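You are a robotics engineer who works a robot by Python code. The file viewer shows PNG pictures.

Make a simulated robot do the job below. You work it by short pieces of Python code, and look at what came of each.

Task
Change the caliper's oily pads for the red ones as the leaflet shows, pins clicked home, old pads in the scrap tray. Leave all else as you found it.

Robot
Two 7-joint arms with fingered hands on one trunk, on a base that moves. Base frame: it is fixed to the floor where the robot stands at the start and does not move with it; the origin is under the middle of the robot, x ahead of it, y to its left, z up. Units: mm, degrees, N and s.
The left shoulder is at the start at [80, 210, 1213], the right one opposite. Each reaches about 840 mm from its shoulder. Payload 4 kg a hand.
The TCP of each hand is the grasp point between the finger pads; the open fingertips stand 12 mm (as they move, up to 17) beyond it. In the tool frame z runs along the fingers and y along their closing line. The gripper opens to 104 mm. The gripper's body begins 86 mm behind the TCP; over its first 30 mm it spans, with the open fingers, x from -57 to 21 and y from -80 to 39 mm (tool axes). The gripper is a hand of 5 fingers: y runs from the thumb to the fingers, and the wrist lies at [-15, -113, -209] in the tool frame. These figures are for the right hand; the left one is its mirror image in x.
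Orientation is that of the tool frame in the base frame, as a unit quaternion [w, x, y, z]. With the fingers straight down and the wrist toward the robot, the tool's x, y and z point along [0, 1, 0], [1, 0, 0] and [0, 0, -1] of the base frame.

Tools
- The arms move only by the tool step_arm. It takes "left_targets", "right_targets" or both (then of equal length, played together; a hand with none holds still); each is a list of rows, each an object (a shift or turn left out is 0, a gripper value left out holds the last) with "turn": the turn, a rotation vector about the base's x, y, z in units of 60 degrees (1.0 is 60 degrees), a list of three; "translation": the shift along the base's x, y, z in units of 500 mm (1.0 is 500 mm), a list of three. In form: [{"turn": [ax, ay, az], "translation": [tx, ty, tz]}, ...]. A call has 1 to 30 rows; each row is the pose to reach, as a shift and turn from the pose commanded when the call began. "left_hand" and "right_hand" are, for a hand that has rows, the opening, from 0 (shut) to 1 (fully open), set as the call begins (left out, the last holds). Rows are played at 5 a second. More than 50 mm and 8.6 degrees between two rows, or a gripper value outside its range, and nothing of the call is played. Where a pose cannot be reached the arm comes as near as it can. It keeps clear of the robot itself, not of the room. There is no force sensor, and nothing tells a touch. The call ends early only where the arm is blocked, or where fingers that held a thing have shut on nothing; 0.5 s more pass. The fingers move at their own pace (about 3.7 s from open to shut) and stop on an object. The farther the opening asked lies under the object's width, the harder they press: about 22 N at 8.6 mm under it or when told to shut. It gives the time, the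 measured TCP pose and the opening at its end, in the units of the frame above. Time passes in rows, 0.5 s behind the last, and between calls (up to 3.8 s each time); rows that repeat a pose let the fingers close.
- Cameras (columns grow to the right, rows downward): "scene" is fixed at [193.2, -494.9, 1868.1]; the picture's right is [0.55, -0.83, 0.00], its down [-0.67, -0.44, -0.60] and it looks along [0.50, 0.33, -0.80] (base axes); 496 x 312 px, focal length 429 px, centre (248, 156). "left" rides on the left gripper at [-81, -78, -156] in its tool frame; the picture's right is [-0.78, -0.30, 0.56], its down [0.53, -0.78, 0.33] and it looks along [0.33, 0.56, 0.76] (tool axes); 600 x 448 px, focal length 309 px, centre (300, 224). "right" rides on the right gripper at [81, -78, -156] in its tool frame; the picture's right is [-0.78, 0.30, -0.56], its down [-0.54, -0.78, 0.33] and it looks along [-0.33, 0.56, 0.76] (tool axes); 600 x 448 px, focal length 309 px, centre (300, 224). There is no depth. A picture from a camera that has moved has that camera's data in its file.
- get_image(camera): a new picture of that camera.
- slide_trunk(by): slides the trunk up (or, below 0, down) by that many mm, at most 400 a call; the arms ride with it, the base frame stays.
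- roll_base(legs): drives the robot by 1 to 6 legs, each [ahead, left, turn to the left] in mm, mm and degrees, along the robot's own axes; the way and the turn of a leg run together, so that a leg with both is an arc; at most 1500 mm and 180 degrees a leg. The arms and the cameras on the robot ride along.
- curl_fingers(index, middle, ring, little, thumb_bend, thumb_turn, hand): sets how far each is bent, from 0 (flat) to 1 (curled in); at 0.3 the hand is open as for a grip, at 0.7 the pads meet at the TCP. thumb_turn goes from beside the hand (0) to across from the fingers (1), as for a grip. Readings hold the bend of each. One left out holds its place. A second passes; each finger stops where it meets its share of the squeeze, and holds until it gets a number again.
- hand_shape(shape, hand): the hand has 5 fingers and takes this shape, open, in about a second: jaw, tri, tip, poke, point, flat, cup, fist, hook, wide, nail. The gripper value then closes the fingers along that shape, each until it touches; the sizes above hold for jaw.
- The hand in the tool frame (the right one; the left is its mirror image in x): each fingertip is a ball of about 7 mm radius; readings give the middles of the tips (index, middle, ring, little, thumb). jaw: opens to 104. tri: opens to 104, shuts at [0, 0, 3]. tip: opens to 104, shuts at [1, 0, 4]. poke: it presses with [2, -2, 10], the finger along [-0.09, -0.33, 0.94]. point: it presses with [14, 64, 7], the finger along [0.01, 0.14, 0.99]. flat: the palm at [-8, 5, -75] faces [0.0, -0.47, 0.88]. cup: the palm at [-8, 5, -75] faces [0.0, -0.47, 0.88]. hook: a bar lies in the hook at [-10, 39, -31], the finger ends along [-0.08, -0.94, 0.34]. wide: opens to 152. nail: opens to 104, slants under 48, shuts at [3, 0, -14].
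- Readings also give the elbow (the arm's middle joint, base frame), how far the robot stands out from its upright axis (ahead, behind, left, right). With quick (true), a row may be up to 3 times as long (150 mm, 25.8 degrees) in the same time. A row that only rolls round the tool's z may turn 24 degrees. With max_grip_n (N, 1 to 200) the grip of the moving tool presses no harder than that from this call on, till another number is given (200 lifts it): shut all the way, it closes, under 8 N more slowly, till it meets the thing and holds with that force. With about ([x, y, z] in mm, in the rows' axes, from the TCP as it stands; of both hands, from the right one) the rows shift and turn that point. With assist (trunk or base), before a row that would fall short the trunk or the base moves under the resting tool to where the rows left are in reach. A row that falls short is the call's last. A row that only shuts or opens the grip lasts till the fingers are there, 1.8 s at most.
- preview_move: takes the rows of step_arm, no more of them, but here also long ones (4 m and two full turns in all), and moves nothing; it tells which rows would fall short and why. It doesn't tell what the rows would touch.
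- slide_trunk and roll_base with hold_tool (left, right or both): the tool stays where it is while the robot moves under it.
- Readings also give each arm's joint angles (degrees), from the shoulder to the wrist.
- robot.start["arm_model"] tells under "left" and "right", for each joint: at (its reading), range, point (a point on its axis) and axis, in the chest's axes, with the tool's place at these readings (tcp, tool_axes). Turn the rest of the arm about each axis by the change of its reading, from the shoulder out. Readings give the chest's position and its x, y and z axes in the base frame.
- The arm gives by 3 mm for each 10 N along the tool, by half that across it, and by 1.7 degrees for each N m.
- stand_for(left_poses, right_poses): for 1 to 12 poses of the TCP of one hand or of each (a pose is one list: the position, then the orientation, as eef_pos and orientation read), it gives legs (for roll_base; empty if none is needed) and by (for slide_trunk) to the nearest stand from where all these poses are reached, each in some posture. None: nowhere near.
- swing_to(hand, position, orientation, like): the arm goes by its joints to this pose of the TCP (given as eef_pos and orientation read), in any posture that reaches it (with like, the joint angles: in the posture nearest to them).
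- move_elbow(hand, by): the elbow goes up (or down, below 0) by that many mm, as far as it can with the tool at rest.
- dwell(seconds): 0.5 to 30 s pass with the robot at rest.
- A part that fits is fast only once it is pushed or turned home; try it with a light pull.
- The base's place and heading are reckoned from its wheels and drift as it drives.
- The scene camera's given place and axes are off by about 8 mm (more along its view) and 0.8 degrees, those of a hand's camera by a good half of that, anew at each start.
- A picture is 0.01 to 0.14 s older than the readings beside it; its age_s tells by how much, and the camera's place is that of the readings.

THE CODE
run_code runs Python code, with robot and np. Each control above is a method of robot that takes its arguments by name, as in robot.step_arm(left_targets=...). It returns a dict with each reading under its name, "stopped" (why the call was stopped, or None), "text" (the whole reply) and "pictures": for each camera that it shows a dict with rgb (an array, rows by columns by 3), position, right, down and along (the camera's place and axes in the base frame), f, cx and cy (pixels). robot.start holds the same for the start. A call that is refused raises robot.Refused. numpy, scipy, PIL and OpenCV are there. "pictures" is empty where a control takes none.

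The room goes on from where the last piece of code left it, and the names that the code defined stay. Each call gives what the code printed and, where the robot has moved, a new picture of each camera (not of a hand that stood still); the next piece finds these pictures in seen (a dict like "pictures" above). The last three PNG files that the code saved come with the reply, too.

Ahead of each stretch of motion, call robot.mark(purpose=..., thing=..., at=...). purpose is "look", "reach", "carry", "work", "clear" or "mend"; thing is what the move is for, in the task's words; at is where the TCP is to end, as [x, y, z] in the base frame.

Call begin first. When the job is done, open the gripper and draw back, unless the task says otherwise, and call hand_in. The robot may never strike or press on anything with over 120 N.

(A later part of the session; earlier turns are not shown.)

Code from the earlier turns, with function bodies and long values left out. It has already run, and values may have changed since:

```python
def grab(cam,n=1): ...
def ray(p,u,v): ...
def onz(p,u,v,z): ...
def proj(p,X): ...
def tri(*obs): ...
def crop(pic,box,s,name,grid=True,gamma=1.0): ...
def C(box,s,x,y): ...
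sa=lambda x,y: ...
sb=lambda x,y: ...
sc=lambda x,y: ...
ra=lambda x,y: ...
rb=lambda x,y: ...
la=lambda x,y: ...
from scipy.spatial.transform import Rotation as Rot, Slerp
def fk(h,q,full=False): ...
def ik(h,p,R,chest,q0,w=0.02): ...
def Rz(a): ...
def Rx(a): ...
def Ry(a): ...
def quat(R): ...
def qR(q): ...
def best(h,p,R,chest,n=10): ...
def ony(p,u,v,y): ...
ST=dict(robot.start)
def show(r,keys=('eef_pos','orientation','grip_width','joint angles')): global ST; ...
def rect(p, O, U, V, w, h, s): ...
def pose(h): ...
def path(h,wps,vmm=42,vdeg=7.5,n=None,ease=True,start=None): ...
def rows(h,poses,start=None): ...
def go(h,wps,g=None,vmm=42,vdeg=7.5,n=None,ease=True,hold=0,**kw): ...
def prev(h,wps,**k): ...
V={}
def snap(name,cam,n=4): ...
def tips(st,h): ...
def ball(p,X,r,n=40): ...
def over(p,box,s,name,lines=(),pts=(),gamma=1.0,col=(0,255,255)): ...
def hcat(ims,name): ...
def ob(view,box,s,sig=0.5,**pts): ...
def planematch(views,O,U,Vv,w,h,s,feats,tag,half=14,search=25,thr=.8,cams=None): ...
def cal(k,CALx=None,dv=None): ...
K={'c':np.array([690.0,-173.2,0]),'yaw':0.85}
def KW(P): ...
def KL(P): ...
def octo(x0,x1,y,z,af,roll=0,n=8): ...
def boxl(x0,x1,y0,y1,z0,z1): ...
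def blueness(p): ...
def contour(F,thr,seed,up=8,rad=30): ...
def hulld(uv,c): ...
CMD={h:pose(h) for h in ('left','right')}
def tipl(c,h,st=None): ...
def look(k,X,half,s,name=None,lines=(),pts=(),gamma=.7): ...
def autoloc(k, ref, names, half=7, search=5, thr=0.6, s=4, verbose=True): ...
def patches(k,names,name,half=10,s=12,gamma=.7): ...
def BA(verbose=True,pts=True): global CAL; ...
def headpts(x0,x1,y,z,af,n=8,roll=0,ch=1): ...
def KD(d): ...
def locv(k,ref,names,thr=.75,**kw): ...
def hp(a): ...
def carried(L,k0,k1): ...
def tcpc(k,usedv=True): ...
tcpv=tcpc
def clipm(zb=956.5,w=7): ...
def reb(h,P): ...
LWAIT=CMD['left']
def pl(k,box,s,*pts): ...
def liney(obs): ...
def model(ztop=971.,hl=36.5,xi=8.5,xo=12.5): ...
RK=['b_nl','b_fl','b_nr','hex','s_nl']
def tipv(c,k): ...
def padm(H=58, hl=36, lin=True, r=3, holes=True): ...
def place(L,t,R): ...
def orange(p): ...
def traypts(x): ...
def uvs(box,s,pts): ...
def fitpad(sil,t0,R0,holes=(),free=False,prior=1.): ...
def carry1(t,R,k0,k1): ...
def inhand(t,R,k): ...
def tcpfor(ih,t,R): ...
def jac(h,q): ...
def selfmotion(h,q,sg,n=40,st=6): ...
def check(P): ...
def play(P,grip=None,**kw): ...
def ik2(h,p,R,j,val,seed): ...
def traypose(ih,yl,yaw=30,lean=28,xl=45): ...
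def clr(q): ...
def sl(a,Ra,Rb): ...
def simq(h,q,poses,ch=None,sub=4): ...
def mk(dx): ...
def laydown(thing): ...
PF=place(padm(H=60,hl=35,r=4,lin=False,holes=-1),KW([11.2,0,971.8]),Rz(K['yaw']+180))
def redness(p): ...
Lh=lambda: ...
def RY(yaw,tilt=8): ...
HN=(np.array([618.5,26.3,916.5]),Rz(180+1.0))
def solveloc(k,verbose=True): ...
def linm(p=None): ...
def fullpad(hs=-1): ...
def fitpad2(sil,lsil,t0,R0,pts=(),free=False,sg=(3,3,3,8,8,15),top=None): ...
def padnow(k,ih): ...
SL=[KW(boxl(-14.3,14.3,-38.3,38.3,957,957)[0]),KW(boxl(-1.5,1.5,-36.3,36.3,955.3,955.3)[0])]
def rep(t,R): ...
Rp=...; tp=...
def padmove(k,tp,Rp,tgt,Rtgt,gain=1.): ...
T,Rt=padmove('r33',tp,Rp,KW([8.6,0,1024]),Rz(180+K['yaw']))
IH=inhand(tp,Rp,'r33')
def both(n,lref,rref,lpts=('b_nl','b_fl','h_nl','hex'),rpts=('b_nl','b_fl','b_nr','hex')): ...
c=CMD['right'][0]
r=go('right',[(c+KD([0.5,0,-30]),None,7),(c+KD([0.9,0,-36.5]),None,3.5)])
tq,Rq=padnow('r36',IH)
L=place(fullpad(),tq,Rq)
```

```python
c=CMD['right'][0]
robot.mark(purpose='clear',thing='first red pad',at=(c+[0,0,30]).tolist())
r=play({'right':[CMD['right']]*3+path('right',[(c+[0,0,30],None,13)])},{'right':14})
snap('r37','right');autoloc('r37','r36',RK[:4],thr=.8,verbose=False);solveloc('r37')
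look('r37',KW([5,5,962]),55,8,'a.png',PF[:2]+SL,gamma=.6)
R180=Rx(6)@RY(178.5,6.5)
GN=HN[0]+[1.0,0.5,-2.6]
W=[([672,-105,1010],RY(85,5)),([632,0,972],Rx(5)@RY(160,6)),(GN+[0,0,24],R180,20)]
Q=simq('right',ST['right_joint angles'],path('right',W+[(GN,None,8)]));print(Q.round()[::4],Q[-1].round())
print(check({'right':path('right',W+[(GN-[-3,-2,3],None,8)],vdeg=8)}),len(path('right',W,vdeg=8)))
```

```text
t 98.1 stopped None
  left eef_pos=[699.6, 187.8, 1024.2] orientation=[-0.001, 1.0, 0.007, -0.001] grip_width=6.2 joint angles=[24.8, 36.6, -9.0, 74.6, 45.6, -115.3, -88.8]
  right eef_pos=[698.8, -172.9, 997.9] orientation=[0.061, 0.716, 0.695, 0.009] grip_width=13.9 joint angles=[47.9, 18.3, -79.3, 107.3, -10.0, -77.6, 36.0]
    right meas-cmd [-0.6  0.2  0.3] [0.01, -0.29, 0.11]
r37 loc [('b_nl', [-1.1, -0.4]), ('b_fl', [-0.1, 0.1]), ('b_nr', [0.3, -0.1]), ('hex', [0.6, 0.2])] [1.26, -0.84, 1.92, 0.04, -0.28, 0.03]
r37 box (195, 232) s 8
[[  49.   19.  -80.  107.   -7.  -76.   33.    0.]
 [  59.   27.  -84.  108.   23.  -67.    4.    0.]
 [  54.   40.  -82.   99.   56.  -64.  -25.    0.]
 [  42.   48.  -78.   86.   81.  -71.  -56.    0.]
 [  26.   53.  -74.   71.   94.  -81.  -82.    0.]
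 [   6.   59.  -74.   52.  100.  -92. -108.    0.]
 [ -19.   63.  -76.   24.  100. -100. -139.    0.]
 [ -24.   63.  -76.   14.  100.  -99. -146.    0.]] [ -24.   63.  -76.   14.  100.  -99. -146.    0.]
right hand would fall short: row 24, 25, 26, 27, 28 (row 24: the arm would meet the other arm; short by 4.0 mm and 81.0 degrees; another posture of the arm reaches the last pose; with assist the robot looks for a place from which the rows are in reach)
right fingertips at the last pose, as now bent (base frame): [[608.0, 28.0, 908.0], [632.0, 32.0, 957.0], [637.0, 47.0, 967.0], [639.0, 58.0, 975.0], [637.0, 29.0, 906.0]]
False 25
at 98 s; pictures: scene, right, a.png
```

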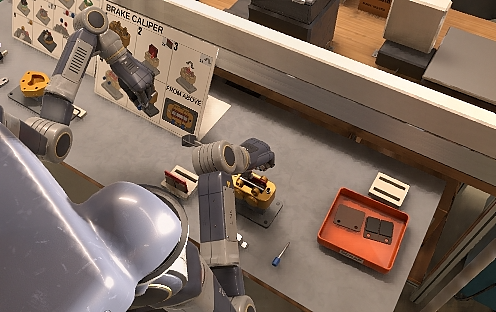

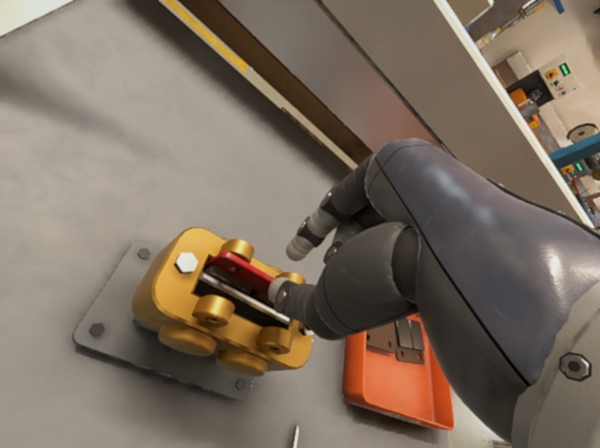

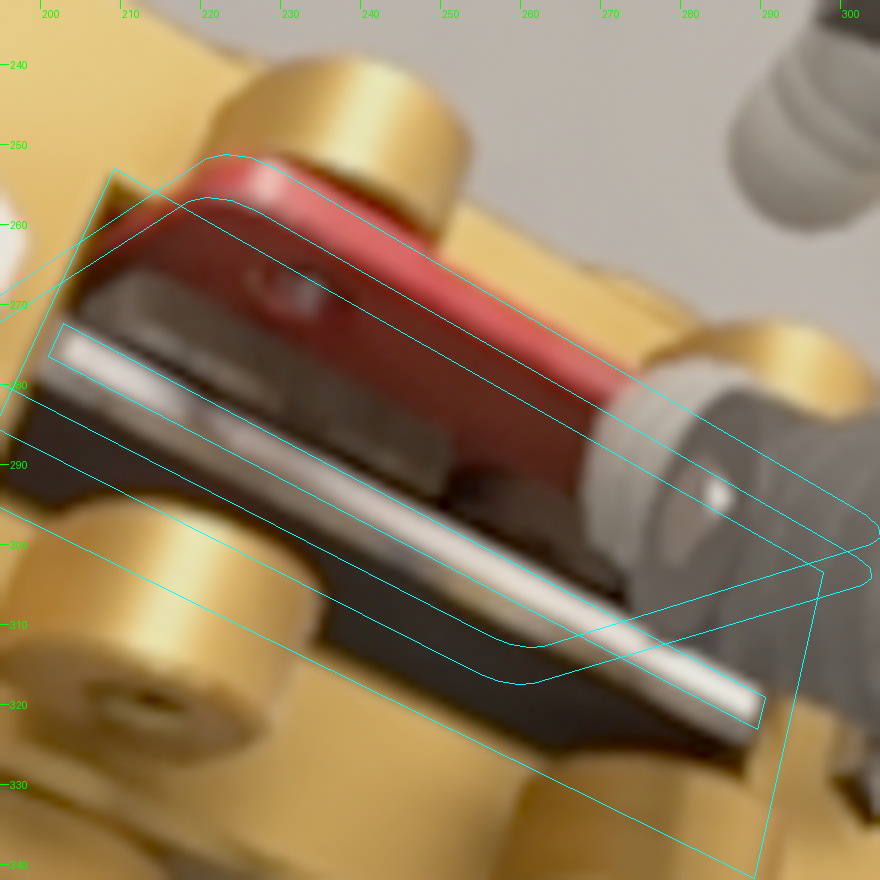

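```python
def rows(h,poses,start=None):
    p0,R0_=start or CMD[h];out=[];pv=np.zeros(3)
    for p,R in poses:
        v=np.degrees(Rot.from_matrix(R@R0_.T).as_rotvec());n=np.linalg.norm(v)
        if n>90 and v@pv<0: v=v-360*v/n
        pv=v;out.append({'translation':((p-p0)/500).tolist(),'turn':(v/60).tolist()})
    return out
ok=check({'right':path('right',W+[(GN-[-3,-2,3],None,8)],vdeg=8)});print(ok)
if not ok: print(check({'right':path('right',W+[(GN,None,8)],vdeg=8)}))
```

```text
True
at 98 s; pictures: scene
```

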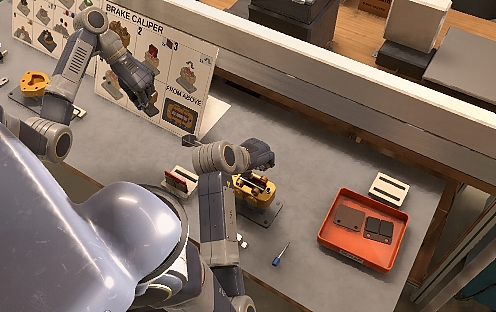

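```python
robot.mark(purpose='reach',thing='second red pad',at=GN.tolist())
W[-1]=(GN+[-2,0,24],R180,20)
r=go('right',W,vdeg=8);print(r['right_fingertips'])
snap('l38','left',6);snap('r38','right',6)
autoloc('l38','l32',['h_nl','b_nl','b_fl','pn_l'],thr=.8);solveloc('l38')
autoloc('r38','l12',['h_nl','h_nr','h_fr','sf_nr'],thr=.8)
try:solveloc('r38')
except Exception as e:print(e)
print(tcpv('r38')[0]-CMD['right'][0],tcpv('r38')[0]-HN[0])
LhN=place(padm(H=47,hl=35,r=4,lin=False,holes=1),*HN)
look('r38',[625,26,900],75,7,'a.png',LhN+tipv(cal('r38'),'r38')[0],gamma=.7)
look('l38',[625,26,915],55,8,'b.png',LhN+tipv(cal('l38'),'r38')[0],gamma=.7)
```

```text
t 103.6 stopped None
  left eef_pos=[699.8, 188.1, 1024.0] orientation=[0.0, 1.0, 0.007, -0.001] grip_width=6.2 joint angles=[24.8, 36.5, -9.0, 74.8, 45.6, -115.4, -88.7]
  right eef_pos=[617.9, 27.1, 937.4] orientation=[-0.005, -0.697, 0.712, 0.081] grip_width=13.9 joint angles=[-18.5, 63.1, -76.1, 24.7, 100.1, -100.0, -139.6]
    right meas-cmd [ 0.4  0.3 -0.5] [0.09, 0.41, -0.04]
[[0.9, 13.6, 4.0], [-9.3, -3.6, -47.0], [-25.2, -7.0, -54.9], [-36.2, -8.4, -61.5], [-0.3, -14.7, 3.1]]
l38 [('h_nl', 1.0, [-0.25, 1.25]), ('b_nl', 0.27, [5.0, 5.0]), ('b_fl', 1.0, [1.0, -0.75]), ('pn_l', 0.96, [-0.25, -1.25])]
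l38 loc [('h_nl', [-0.9, -0.7]), ('b_fl', [0.4, -0.1]), ('pn_l', [0.2, 0.9])] [0.21, -0.37, -0.63, 0.0, 0.03, -0.04]
r38 [('h_nl', 0.69, [-4.25, 4.75]), ('h_nr', 0.7, [-0.5, -1.0]), ('h_fr', 0.15, [-1.25, -0.25]), ('sf_nr', 0.8, [0.0, -1.25])]
operands could not be broadcast together with shapes (0,) (3,) 
[-0.4  1.3 -0.2] [-1.4  1.8 21.2]
r38 box (176, 216) s 7
l38 box (314, 73) s 8
at 104 s; pictures: scene, right, a.png, b.png
```

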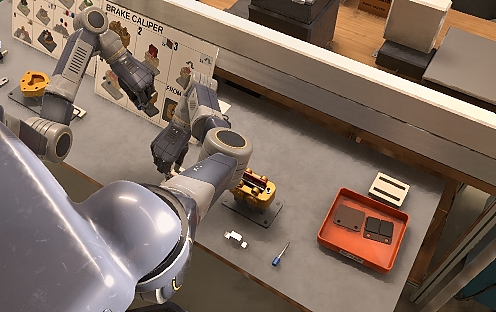

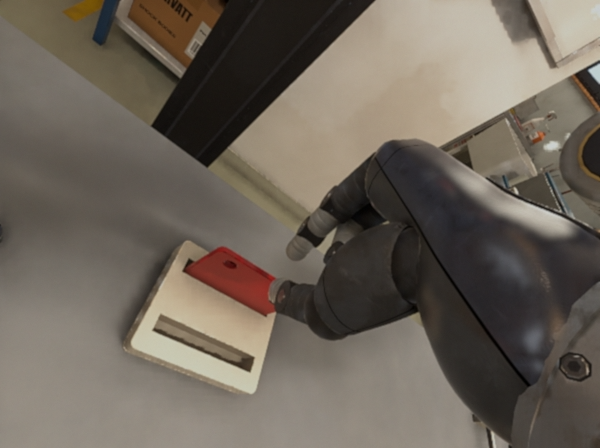

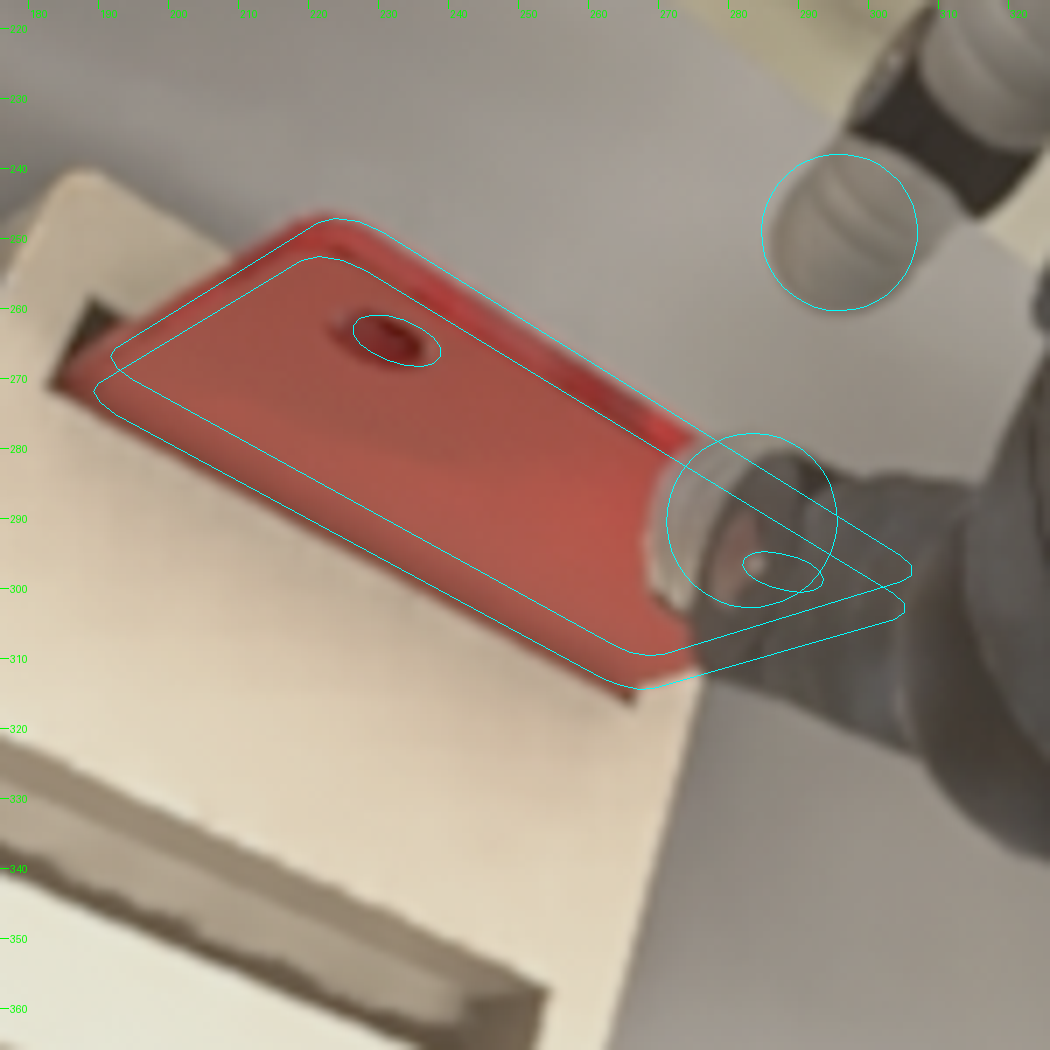

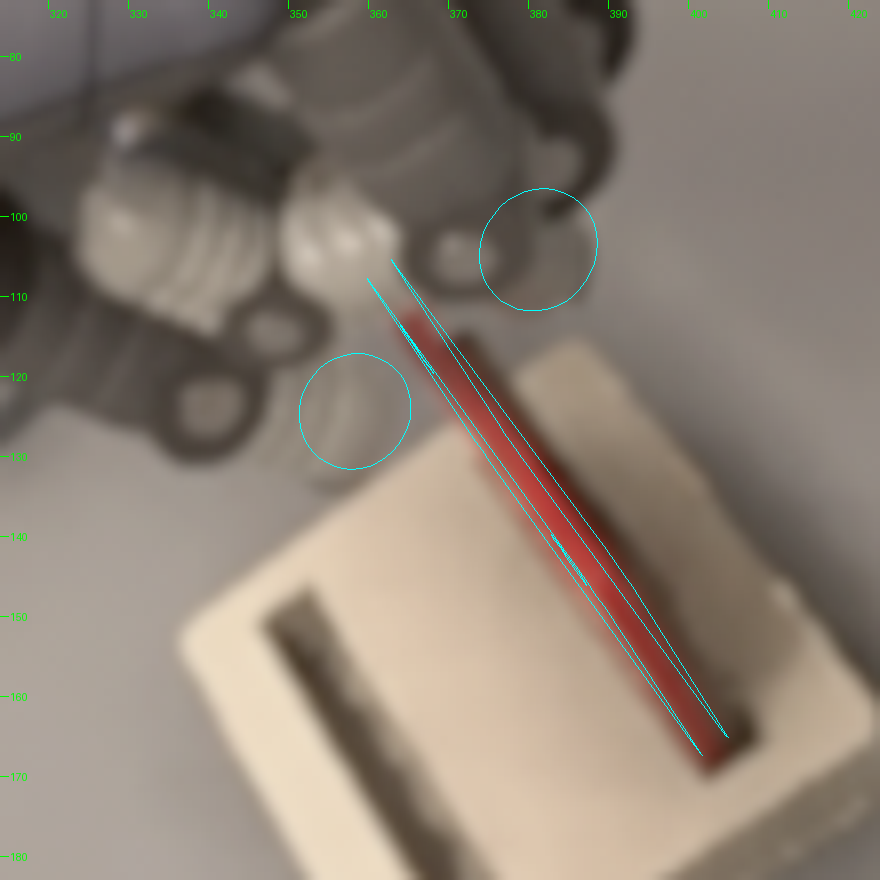

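```python
G=CMD['right'][0]+[2.3,-2.6,-23.8]
r=go('right',[(G+[0,0,12],None,9),(G,None,6)])
r=play({'right':[CMD['right']]*4},{'right':0},max_grip_n=10);print(r['right_fingertips'])
snap('l39','left',4);snap('r39','right',4)
autoloc('l39','l38',['h_nl','b_fl'],thr=.8);solveloc('l39')
print(tcpv('r39')[0]-HN[0])
look('r39',[620,26,900],60,8,'a.png',LhN+tipv(cal('r39'),'r39')[0],gamma=.7)
look('l39',[625,26,915],55,8,'b.png',LhN+tipv(cal('l39'),'r39')[0],gamma=.7)
```

```text
t 105.6 stopped None
  left eef_pos=[699.3, 188.1, 1023.6] orientation=[0.0, 1.0, 0.007, -0.001] grip_width=6.2 joint angles=[24.8, 36.5, -9.0, 74.8, 45.6, -115.4, -88.7]
  right eef_pos=[620.5, 23.5, 913.9] orientation=[-0.005, -0.7, 0.71, 0.08] grip_width=13.9 joint angles=[-22.6, 62.3, -75.4, 16.0, 99.4, -99.3, -145.5]
    right meas-cmd [ 0.7 -0.7 -0.2] [0.03, 0.3, 0.36]
t 107.5 stopped None
  left eef_pos=[699.3, 188.2, 1023.6] orientation=[0.0, 1.0, 0.007, -0.001] grip_width=6.2 joint angles=[24.8, 36.5, -9.0, 74.8, 45.6, -115.4, -88.7]
  right eef_pos=[620.3, 23.5, 913.4] orientation=[-0.005, -0.7, 0.71, 0.08] grip_width=0.6 joint angles=[-22.7, 62.3, -75.4, 15.9, 99.5, -99.3, -145.6]
    right meas-cmd [ 0.5 -0.7 -0.7] [0.03, 0.3, 0.36]
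[[1.2, 5.7, 3.9], [-8.6, -2.4, -57.5], [-24.9, -6.8, -64.5], [-36.1, -6.7, -69.3], [-0.2, -7.7, 3.0]]
l39 [('h_nl', 1.0, [-3.25, -0.5]), ('b_fl', 1.0, [-1.5, -2.75])]
l39 loc [('h_nl', [-0.6, 0.1]), ('b_fl', [0.7, 0.0])] [1.77, -0.39, -0.62, 0.11, -0.14, 0.05]
[ 1.3 -1.  -3.3]
r39 box (220, 213) s 8
l39 box (314, 74) s 8
at 108 s; pictures: scene, right, a.png, b.png
```

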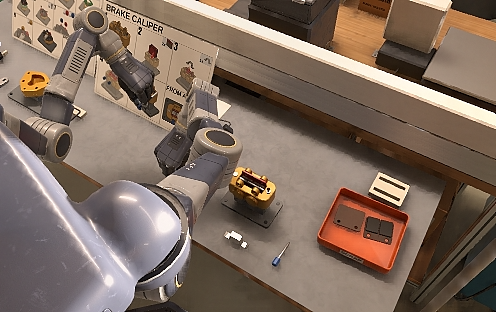

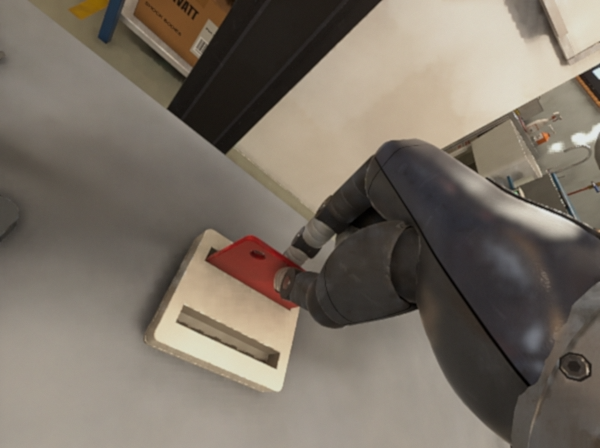

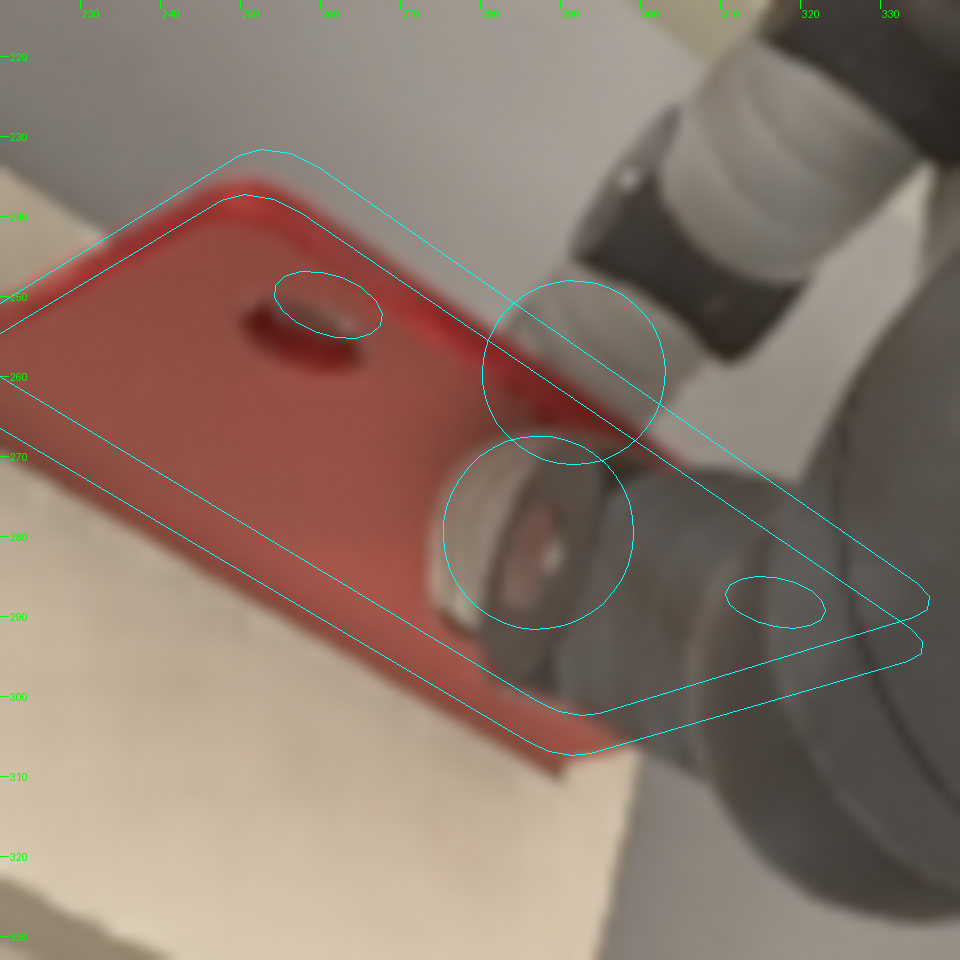

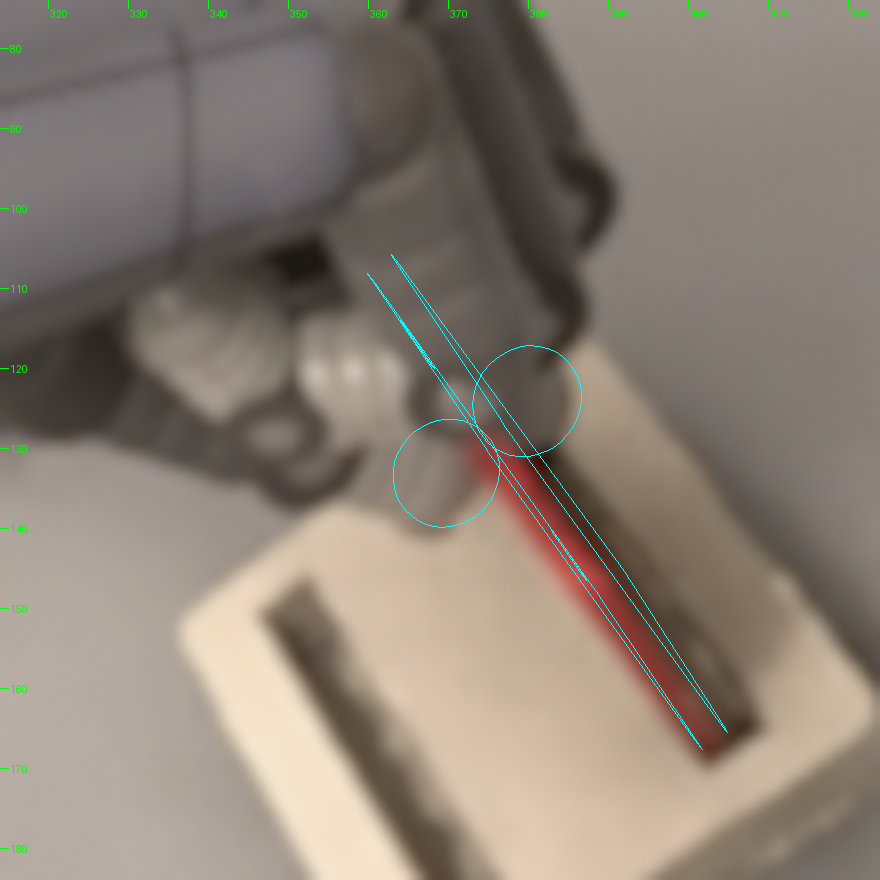

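```python
c,Rc=CMD['right']
Rn=Rz(-182.5)@Rc
T=KW([-10.5,0,1037.5])-[1.5,0,0.5]
W=[(c+[0,0,22],None,8),(c+[-2,-35,75],Rz(-35)@Rc,25),([640,-110,1040],Rz(-110)@Rc,25),(T+[-3,6,3],Rz(-172)@Rc,25)]
pr_=path('right',W,vdeg=7.8,ease=False);pr_+=path('right',[(T,Rn)],start=pr_[-1],n=3,ease=False)
# taper the last rows
last=pr_[-4];pr_[-3:]=[(last[0]+(T-last[0])*a,sl(a,last[1],Rn)) for a in (.52,.86,1)]
pl_=path('left',[(LWAIT[0],None)],vmm=36);pl_=[CMD['left']]*(len(pr_)-len(pl_))+pl_
print(len(pr_),simq('right',ST['right_joint angles'],pr_).round()[::6])
robot.mark(purpose='carry',thing='second red pad',at=KW([-10,0,970]).tolist())
r=play({'right':pr_});print(r['right_fingertips'])
robot.mark(purpose='carry',thing='left pin',at=LWAIT[0].tolist())
r=go('left',[(LWAIT[0],None)],vmm=38)
def both(n,lref,rref,lpts=('b_nl','b_fl','h_nr','h_fr','hex','nip'),rpts=('b_nl','b_fl','b_nr','hex'),thr=.8):
    l,r_='l%d'%n,'r%d'%n;snap(l,'left',8);snap(r_,'right',6)
    autoloc(l,lref,lpts,thr=thr,verbose=False);solveloc(l);autoloc(r_,rref,rpts,thr=thr,verbose=False);solveloc(r_)
both(40,'l12','r33')
IH=inhand(HN[0]+[1,0,0],HN[1],'r39');tq,Rq=padnow('r40',IH);L=place(fullpad(1),tq,Rq);rep(tq,Rq)
over(cal('r40'),(185,220,325,335),8,'a.png',L[:4]+SL,gamma=.7)
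look('l40',KW([-8,0,1000]),55,9,'b.png',L+SL,gamma=.7)
```

```text
28 [[ -22.   63.  -75.   17.   99.  -99. -144.    0.]
 [  10.   56.  -75.   62.   97.  -88. -102.    0.]
 [  42.   45.  -79.   95.   79.  -72.  -60.    0.]
 [  63.   31.  -88.  115.   40.  -69.  -17.    0.]
 [  51.   18.  -80.  117.   -6.  -82.   25.    0.]]
t 114.0 stopped None
  left eef_pos=[700.2, 189.2, 1024.0] orientation=[-0.001, 1.0, 0.007, -0.001] grip_width=6.2 joint angles=[24.8, 36.6, -9.0, 74.6, 45.6, -115.3, -88.8]
  right eef_pos=[678.8, -174.8, 1037.3] orientation=[0.079, 0.725, 0.684, 0.0] grip_width=0.6 joint angles=[44.0, 19.0, -77.8, 115.0, -13.1, -88.0, 36.7]
    right meas-cmd [ 1.1 -1.3  0.3] [-0.2, 0.05, 0.31]
[[1.2, 5.7, 3.9], [-9.4, -2.1, -58.4], [-24.9, -4.0, -66.1], [-36.7, -5.9, -70.8], [-0.7, -7.4, 2.0]]
t 116.6 stopped None
  left eef_pos=[685.4, -40.1, 1012.0] orientation=[-0.001, 1.0, 0.007, -0.001] grip_width=6.3 joint angles=[-1.4, 31.0, -15.8, 81.4, 43.4, -96.3, -62.7]
  right eef_pos=[678.0, -174.7, 1037.9] orientation=[0.079, 0.725, 0.684, 0.0] grip_width=0.6 joint angles=[44.0, 19.0, -77.8, 115.0, -13.1, -88.0, 36.7]
    left meas-cmd [-2.  -1.5 -0.2] [-0.09, 0.12, -0.13]
l40 loc [('b_nl', [0.2, -0.0]), ('b_fl', [0.1, 0.1]), ('h_nr', [-0.2, 0.1]), ('hex', [0.0, -0.0])] [0.26, -0.03, -0.47, 0.04, -0.02, -0.03]
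r40 loc [('b_nl', [-0.7, -0.3]), ('b_fl', [-0.1, 0.3]), ('b_nr', [0.5, -0.1]), ('hex', [0.3, -0.0])] [1.12, 0.58, 1.15, 0.1, -0.14, 0.13]
top [ -10.3   -2.6 1041.5] bottom ends [[-9.1, 30.2, 980.5], [-12.0, -35.7, 980.6]]
l40 box (213, 85) s 9
at 117 s; pictures: scene, right, left, a.png, b.png
```

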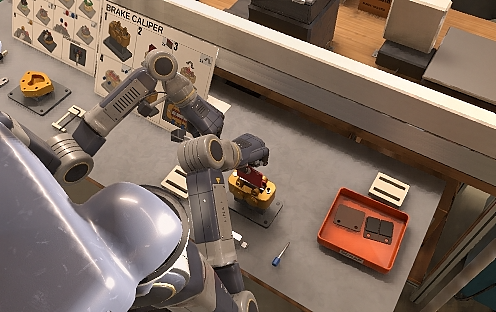

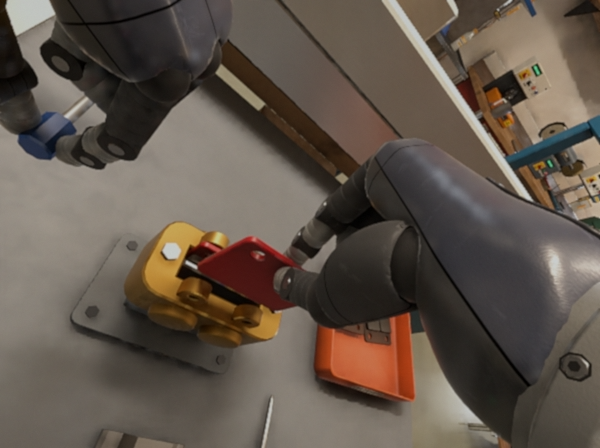

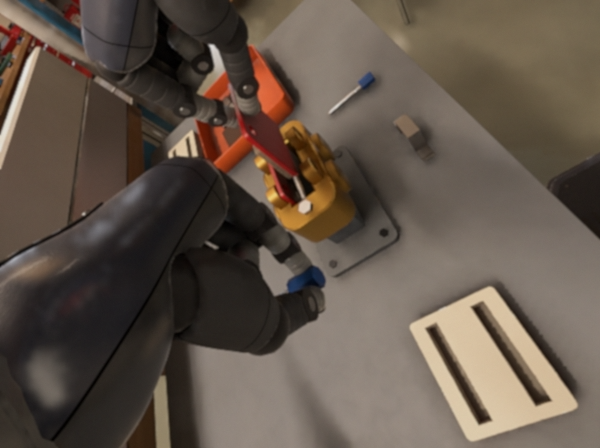

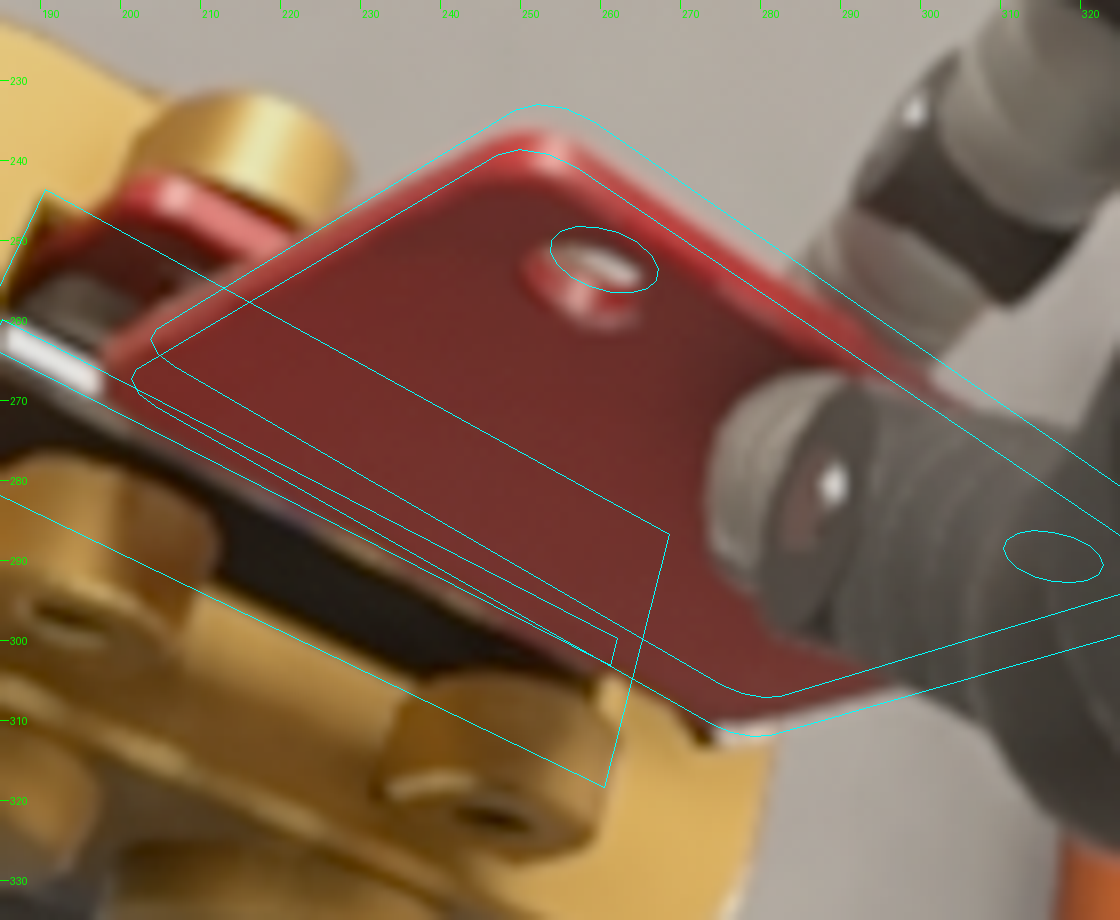

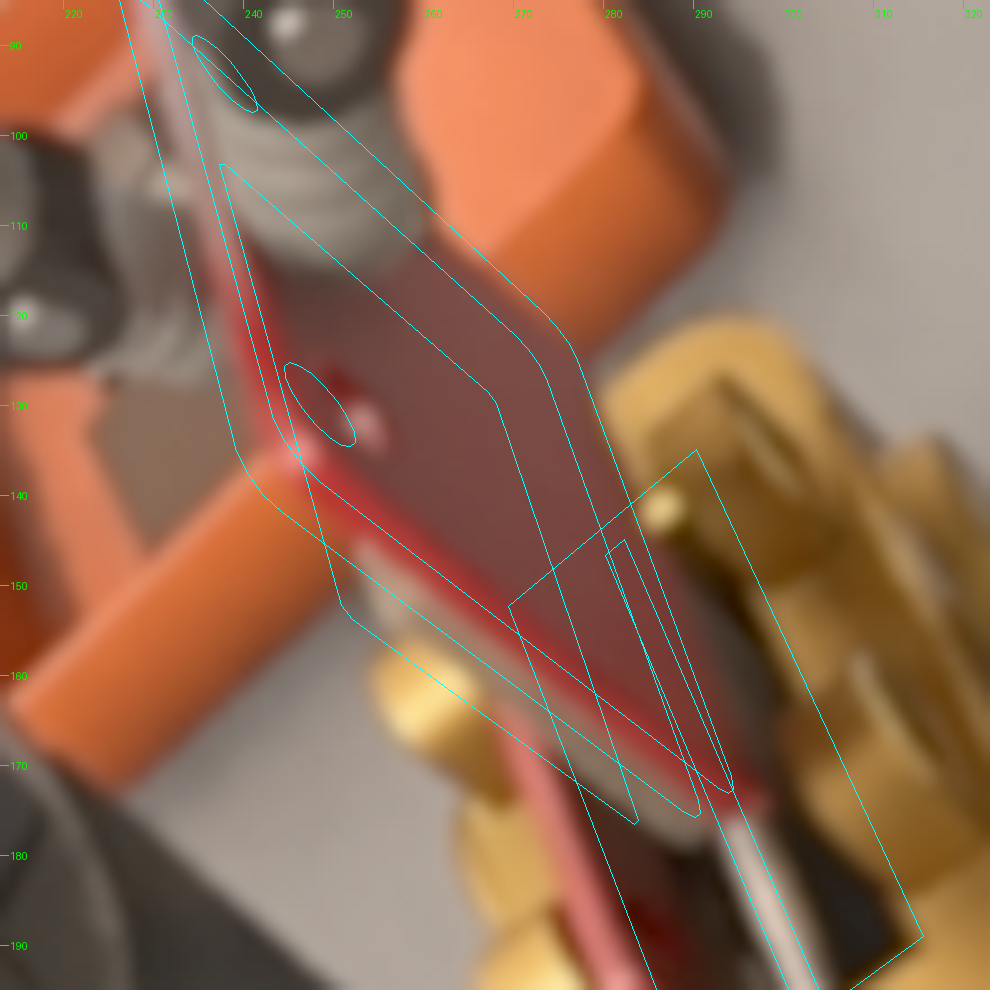

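```python
b=(185,220);bl=(213,85)
tp,Rp,xx=fitpad2([('r40',uvs(b,8,[(160,313),(330,219),(430,162),(525,130),(640,190),(760,263),(950,392),(100,365),(170,437),(290,500),(520,622),(650,690),(725,724),(830,708)])),('l40',uvs(bl,9,[(480,265),(570,342),(612,440),(700,625),(768,800),(245,400),(310,518),(480,640),(640,757)]))],
  [],tq,Rq,pts=[('r40',(-2,23,-7.8),uvs(b,8,(580,283))),('l40',(-2,23,-7.8),uvs(bl,9,(352,408)))],sg=(2,2,2,8,8,15))
rep(tp,Rp);print(tp-tcpv('r40')[0])
L=place(fullpad(1),tp,Rp);X=tcpv('r40')[0]-[0,0,28]
hcat([look('r40',X,(70,55),5,None,L[:4]+SL,gamma=.6),look('l40',X-[0,0,5],55,5,None,L+SL,gamma=.6)],'a.png')
```

```text
fit [-1.1  1.  -1.1  1.3 -0.4  2.   0.   0.   0.   0. ] sd [0.3 0.3 0.4 0.4 0.2 0.2 2.  1.  2.  0.5] rms px 0.54
top [ -11.4   -1.6 1040.4] bottom ends [[-10.9, 32.7, 980.1], [-11.5, -33.3, 978.7]]
[-0.8 -0.   2.1]
r40 box (195, 223) s 5
l40 box (211, 78) s 5
at 117 s; pictures: a.png
```

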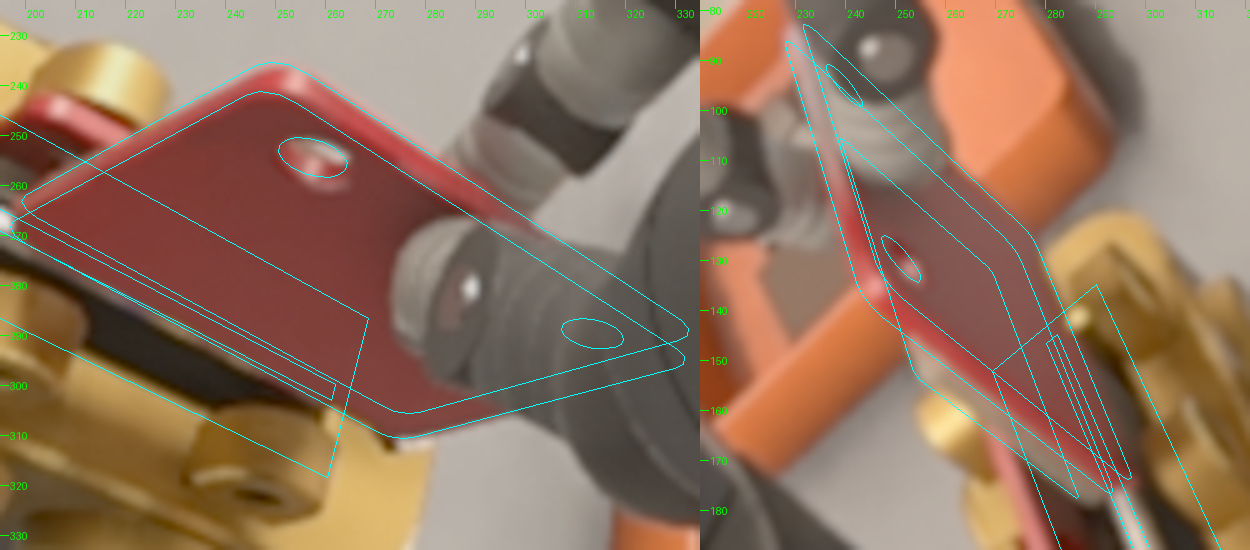

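```python
T,Rt=padmove('r40',tp,Rp,KW([-9.8,0,1024]),Rz(K['yaw']))
robot.mark(purpose='carry',thing='second red pad',at=KW([-10,0,970]).tolist())
r=go('right',[(T+[0,0,8],Rt,4.5),(T,Rt,4.5),(T-[0,0,16],Rt,3.5)],ease=False);print(r['right_fingertips'])
IH=inhand(tp,Rp,'r40')
both(41,'l40','r40')
tq,Rq=padnow('r41',IH);L=place(fullpad(1),tq,Rq);rep(tq,Rq)
over(cal('r41'),(185,220,325,335),7,'a.png',L[:4]+SL,gamma=.7)
look('l41',KW([-8,0,980]),50,9,'b.png',L[:4]+SL,gamma=.7)
```

```text
t 118.7 stopped None
  left eef_pos=[685.3, -40.0, 1012.0] orientation=[-0.001, 1.0, 0.007, -0.001] grip_width=6.3 joint angles=[-1.4, 31.0, -15.8, 81.4, 43.5, -96.4, -62.7]
  right eef_pos=[679.0, -172.0, 1004.1] orientation=[0.084, 0.721, 0.688, -0.005] grip_width=0.6 joint angles=[50.6, 14.7, -84.1, 110.8, -17.0, -81.2, 35.8]
    right meas-cmd [-0.3 -0.1 -0.5] [0.17, -0.01, 0.39]
[[1.2, 5.7, 3.9], [-9.4, -2.1, -58.4], [-24.9, -4.0, -66.1], [-36.7, -5.9, -70.8], [-0.7, -7.4, 2.0]]
l41 loc [('b_nl', [0.1, -0.2]), ('b_fl', [0.1, -0.1]), ('h_nr', [-0.2, 0.1]), ('h_fr', [0.0, 0.1]), ('hex', [0.1, 0.1])] [0.26, 0.06, -0.42, 0.02, -0.02, -0.05]
r41 loc [('b_nl', [-0.6, -0.4]), ('b_fl', [-0.1, 0.2]), ('b_nr', [0.3, -0.2]), ('hex', [0.5, 0.3])] [0.72, -0.93, 0.88, 0.0, -0.18, 0.03]
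top [  -9.9    0.9 1007.9] bottom ends [[-9.9, 34.1, 947.0], [-9.7, -31.9, 946.8]]
l41 box (232, 102) s 9
at 119 s; pictures: scene, right, a.png, b.png
```

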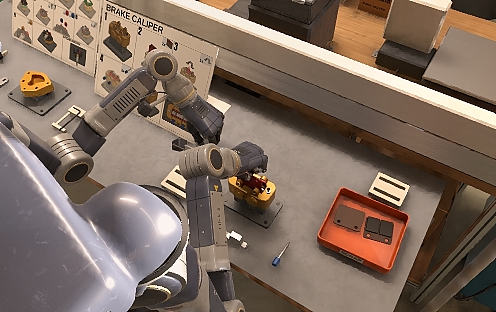

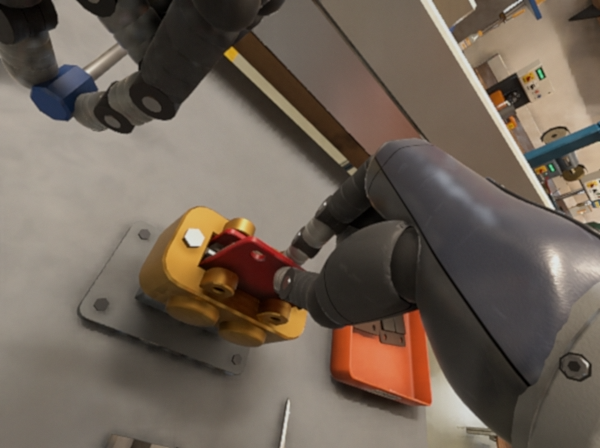

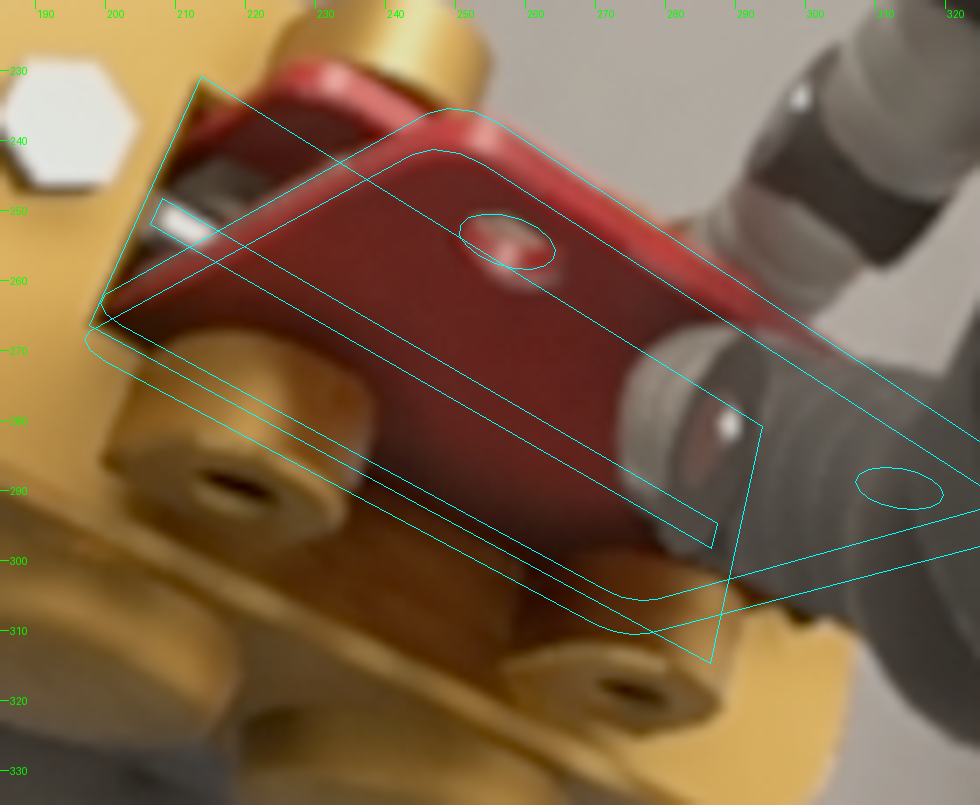

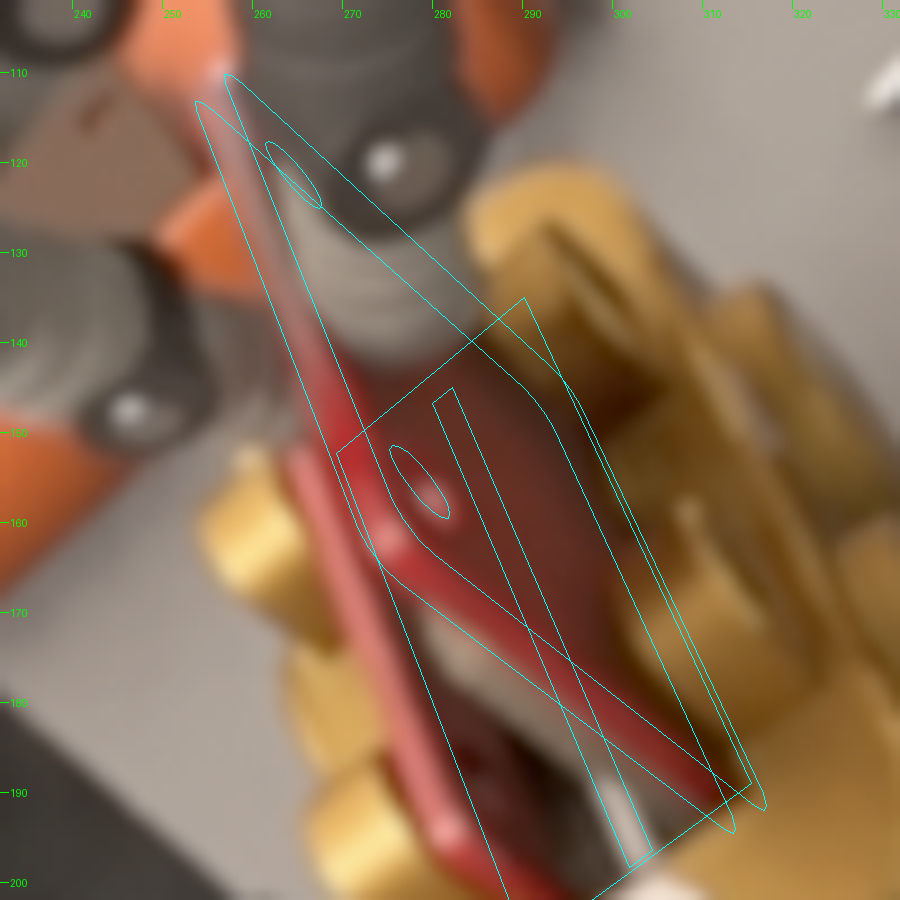

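```python
c=CMD['right'][0]
r=go('right',[(c+KD([-0.2,-.7,-29]),None,7),(c+KD([-0.3,-.7,-35.3]),None,3.5)]);print(r['right_fingertips'])
both(42,'l40','r41')
tq,Rq=padnow('r42',IH);rep(tq,Rq)
PN=place(padm(H=15,hl=35,r=4,lin=False,holes=False),KW([-10.1,0,971.8]),Rz(K['yaw']));PF=place(padm(H=15,hl=35,r=4,lin=False,holes=False),KW([10.5,0,971.8]),Rz(K['yaw']))
hcat([look('r42',KW([-5,10,962]),45,7,None,PN+PF,gamma=.6),look('l42',KW([0,0,965]),45,7,None,PN+PF,gamma=.6)],'a.png')
```

```text
t 120.4 stopped None
  left eef_pos=[685.2, -40.0, 1012.0] orientation=[-0.001, 1.0, 0.007, -0.001] grip_width=6.3 joint angles=[-1.4, 31.0, -15.8, 81.3, 43.4, -96.3, -62.7]
  right eef_pos=[679.5, -172.1, 969.5] orientation=[0.084, 0.721, 0.688, -0.005] grip_width=0.6 joint angles=[63.9, 10.8, -96.0, 106.4, -20.4, -73.5, 36.1]
    right meas-cmd [0.5 0.5 0.2] [0.17, -0.01, 0.39]
[[1.2, 5.7, 3.9], [-9.4, -2.1, -58.4], [-24.9, -4.0, -66.1], [-36.7, -5.9, -70.8], [-0.7, -7.4, 2.0]]
l42 loc [('b_nl', [0.1, -0.1]), ('b_fl', [0.1, 0.2]), ('h_nr', [-0.3, 0.1]), ('h_fr', [0.0, 0.1]), ('hex', [0.1, -0.2])] [0.1, -0.08, -0.36, 0.05, -0.05, -0.07]
r42 loc [('b_nl', [-0.7, -0.3]), ('b_fl', [-0.2, -0.0]), ('b_nr', [0.5, -0.3]), ('hex', [0.5, 0.8])] [-0.11, -0.85, 0.85, 0.09, -0.13, 0.08]
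top [ -9.6   0.6 972.5] bottom ends [[-9.7, 33.9, 911.6], [-9.6, -32.1, 911.3]]
r42 box (229, 212) s 7
l42 box (240, 120) s 7
at 120 s; pictures: scene, right, a.png
```

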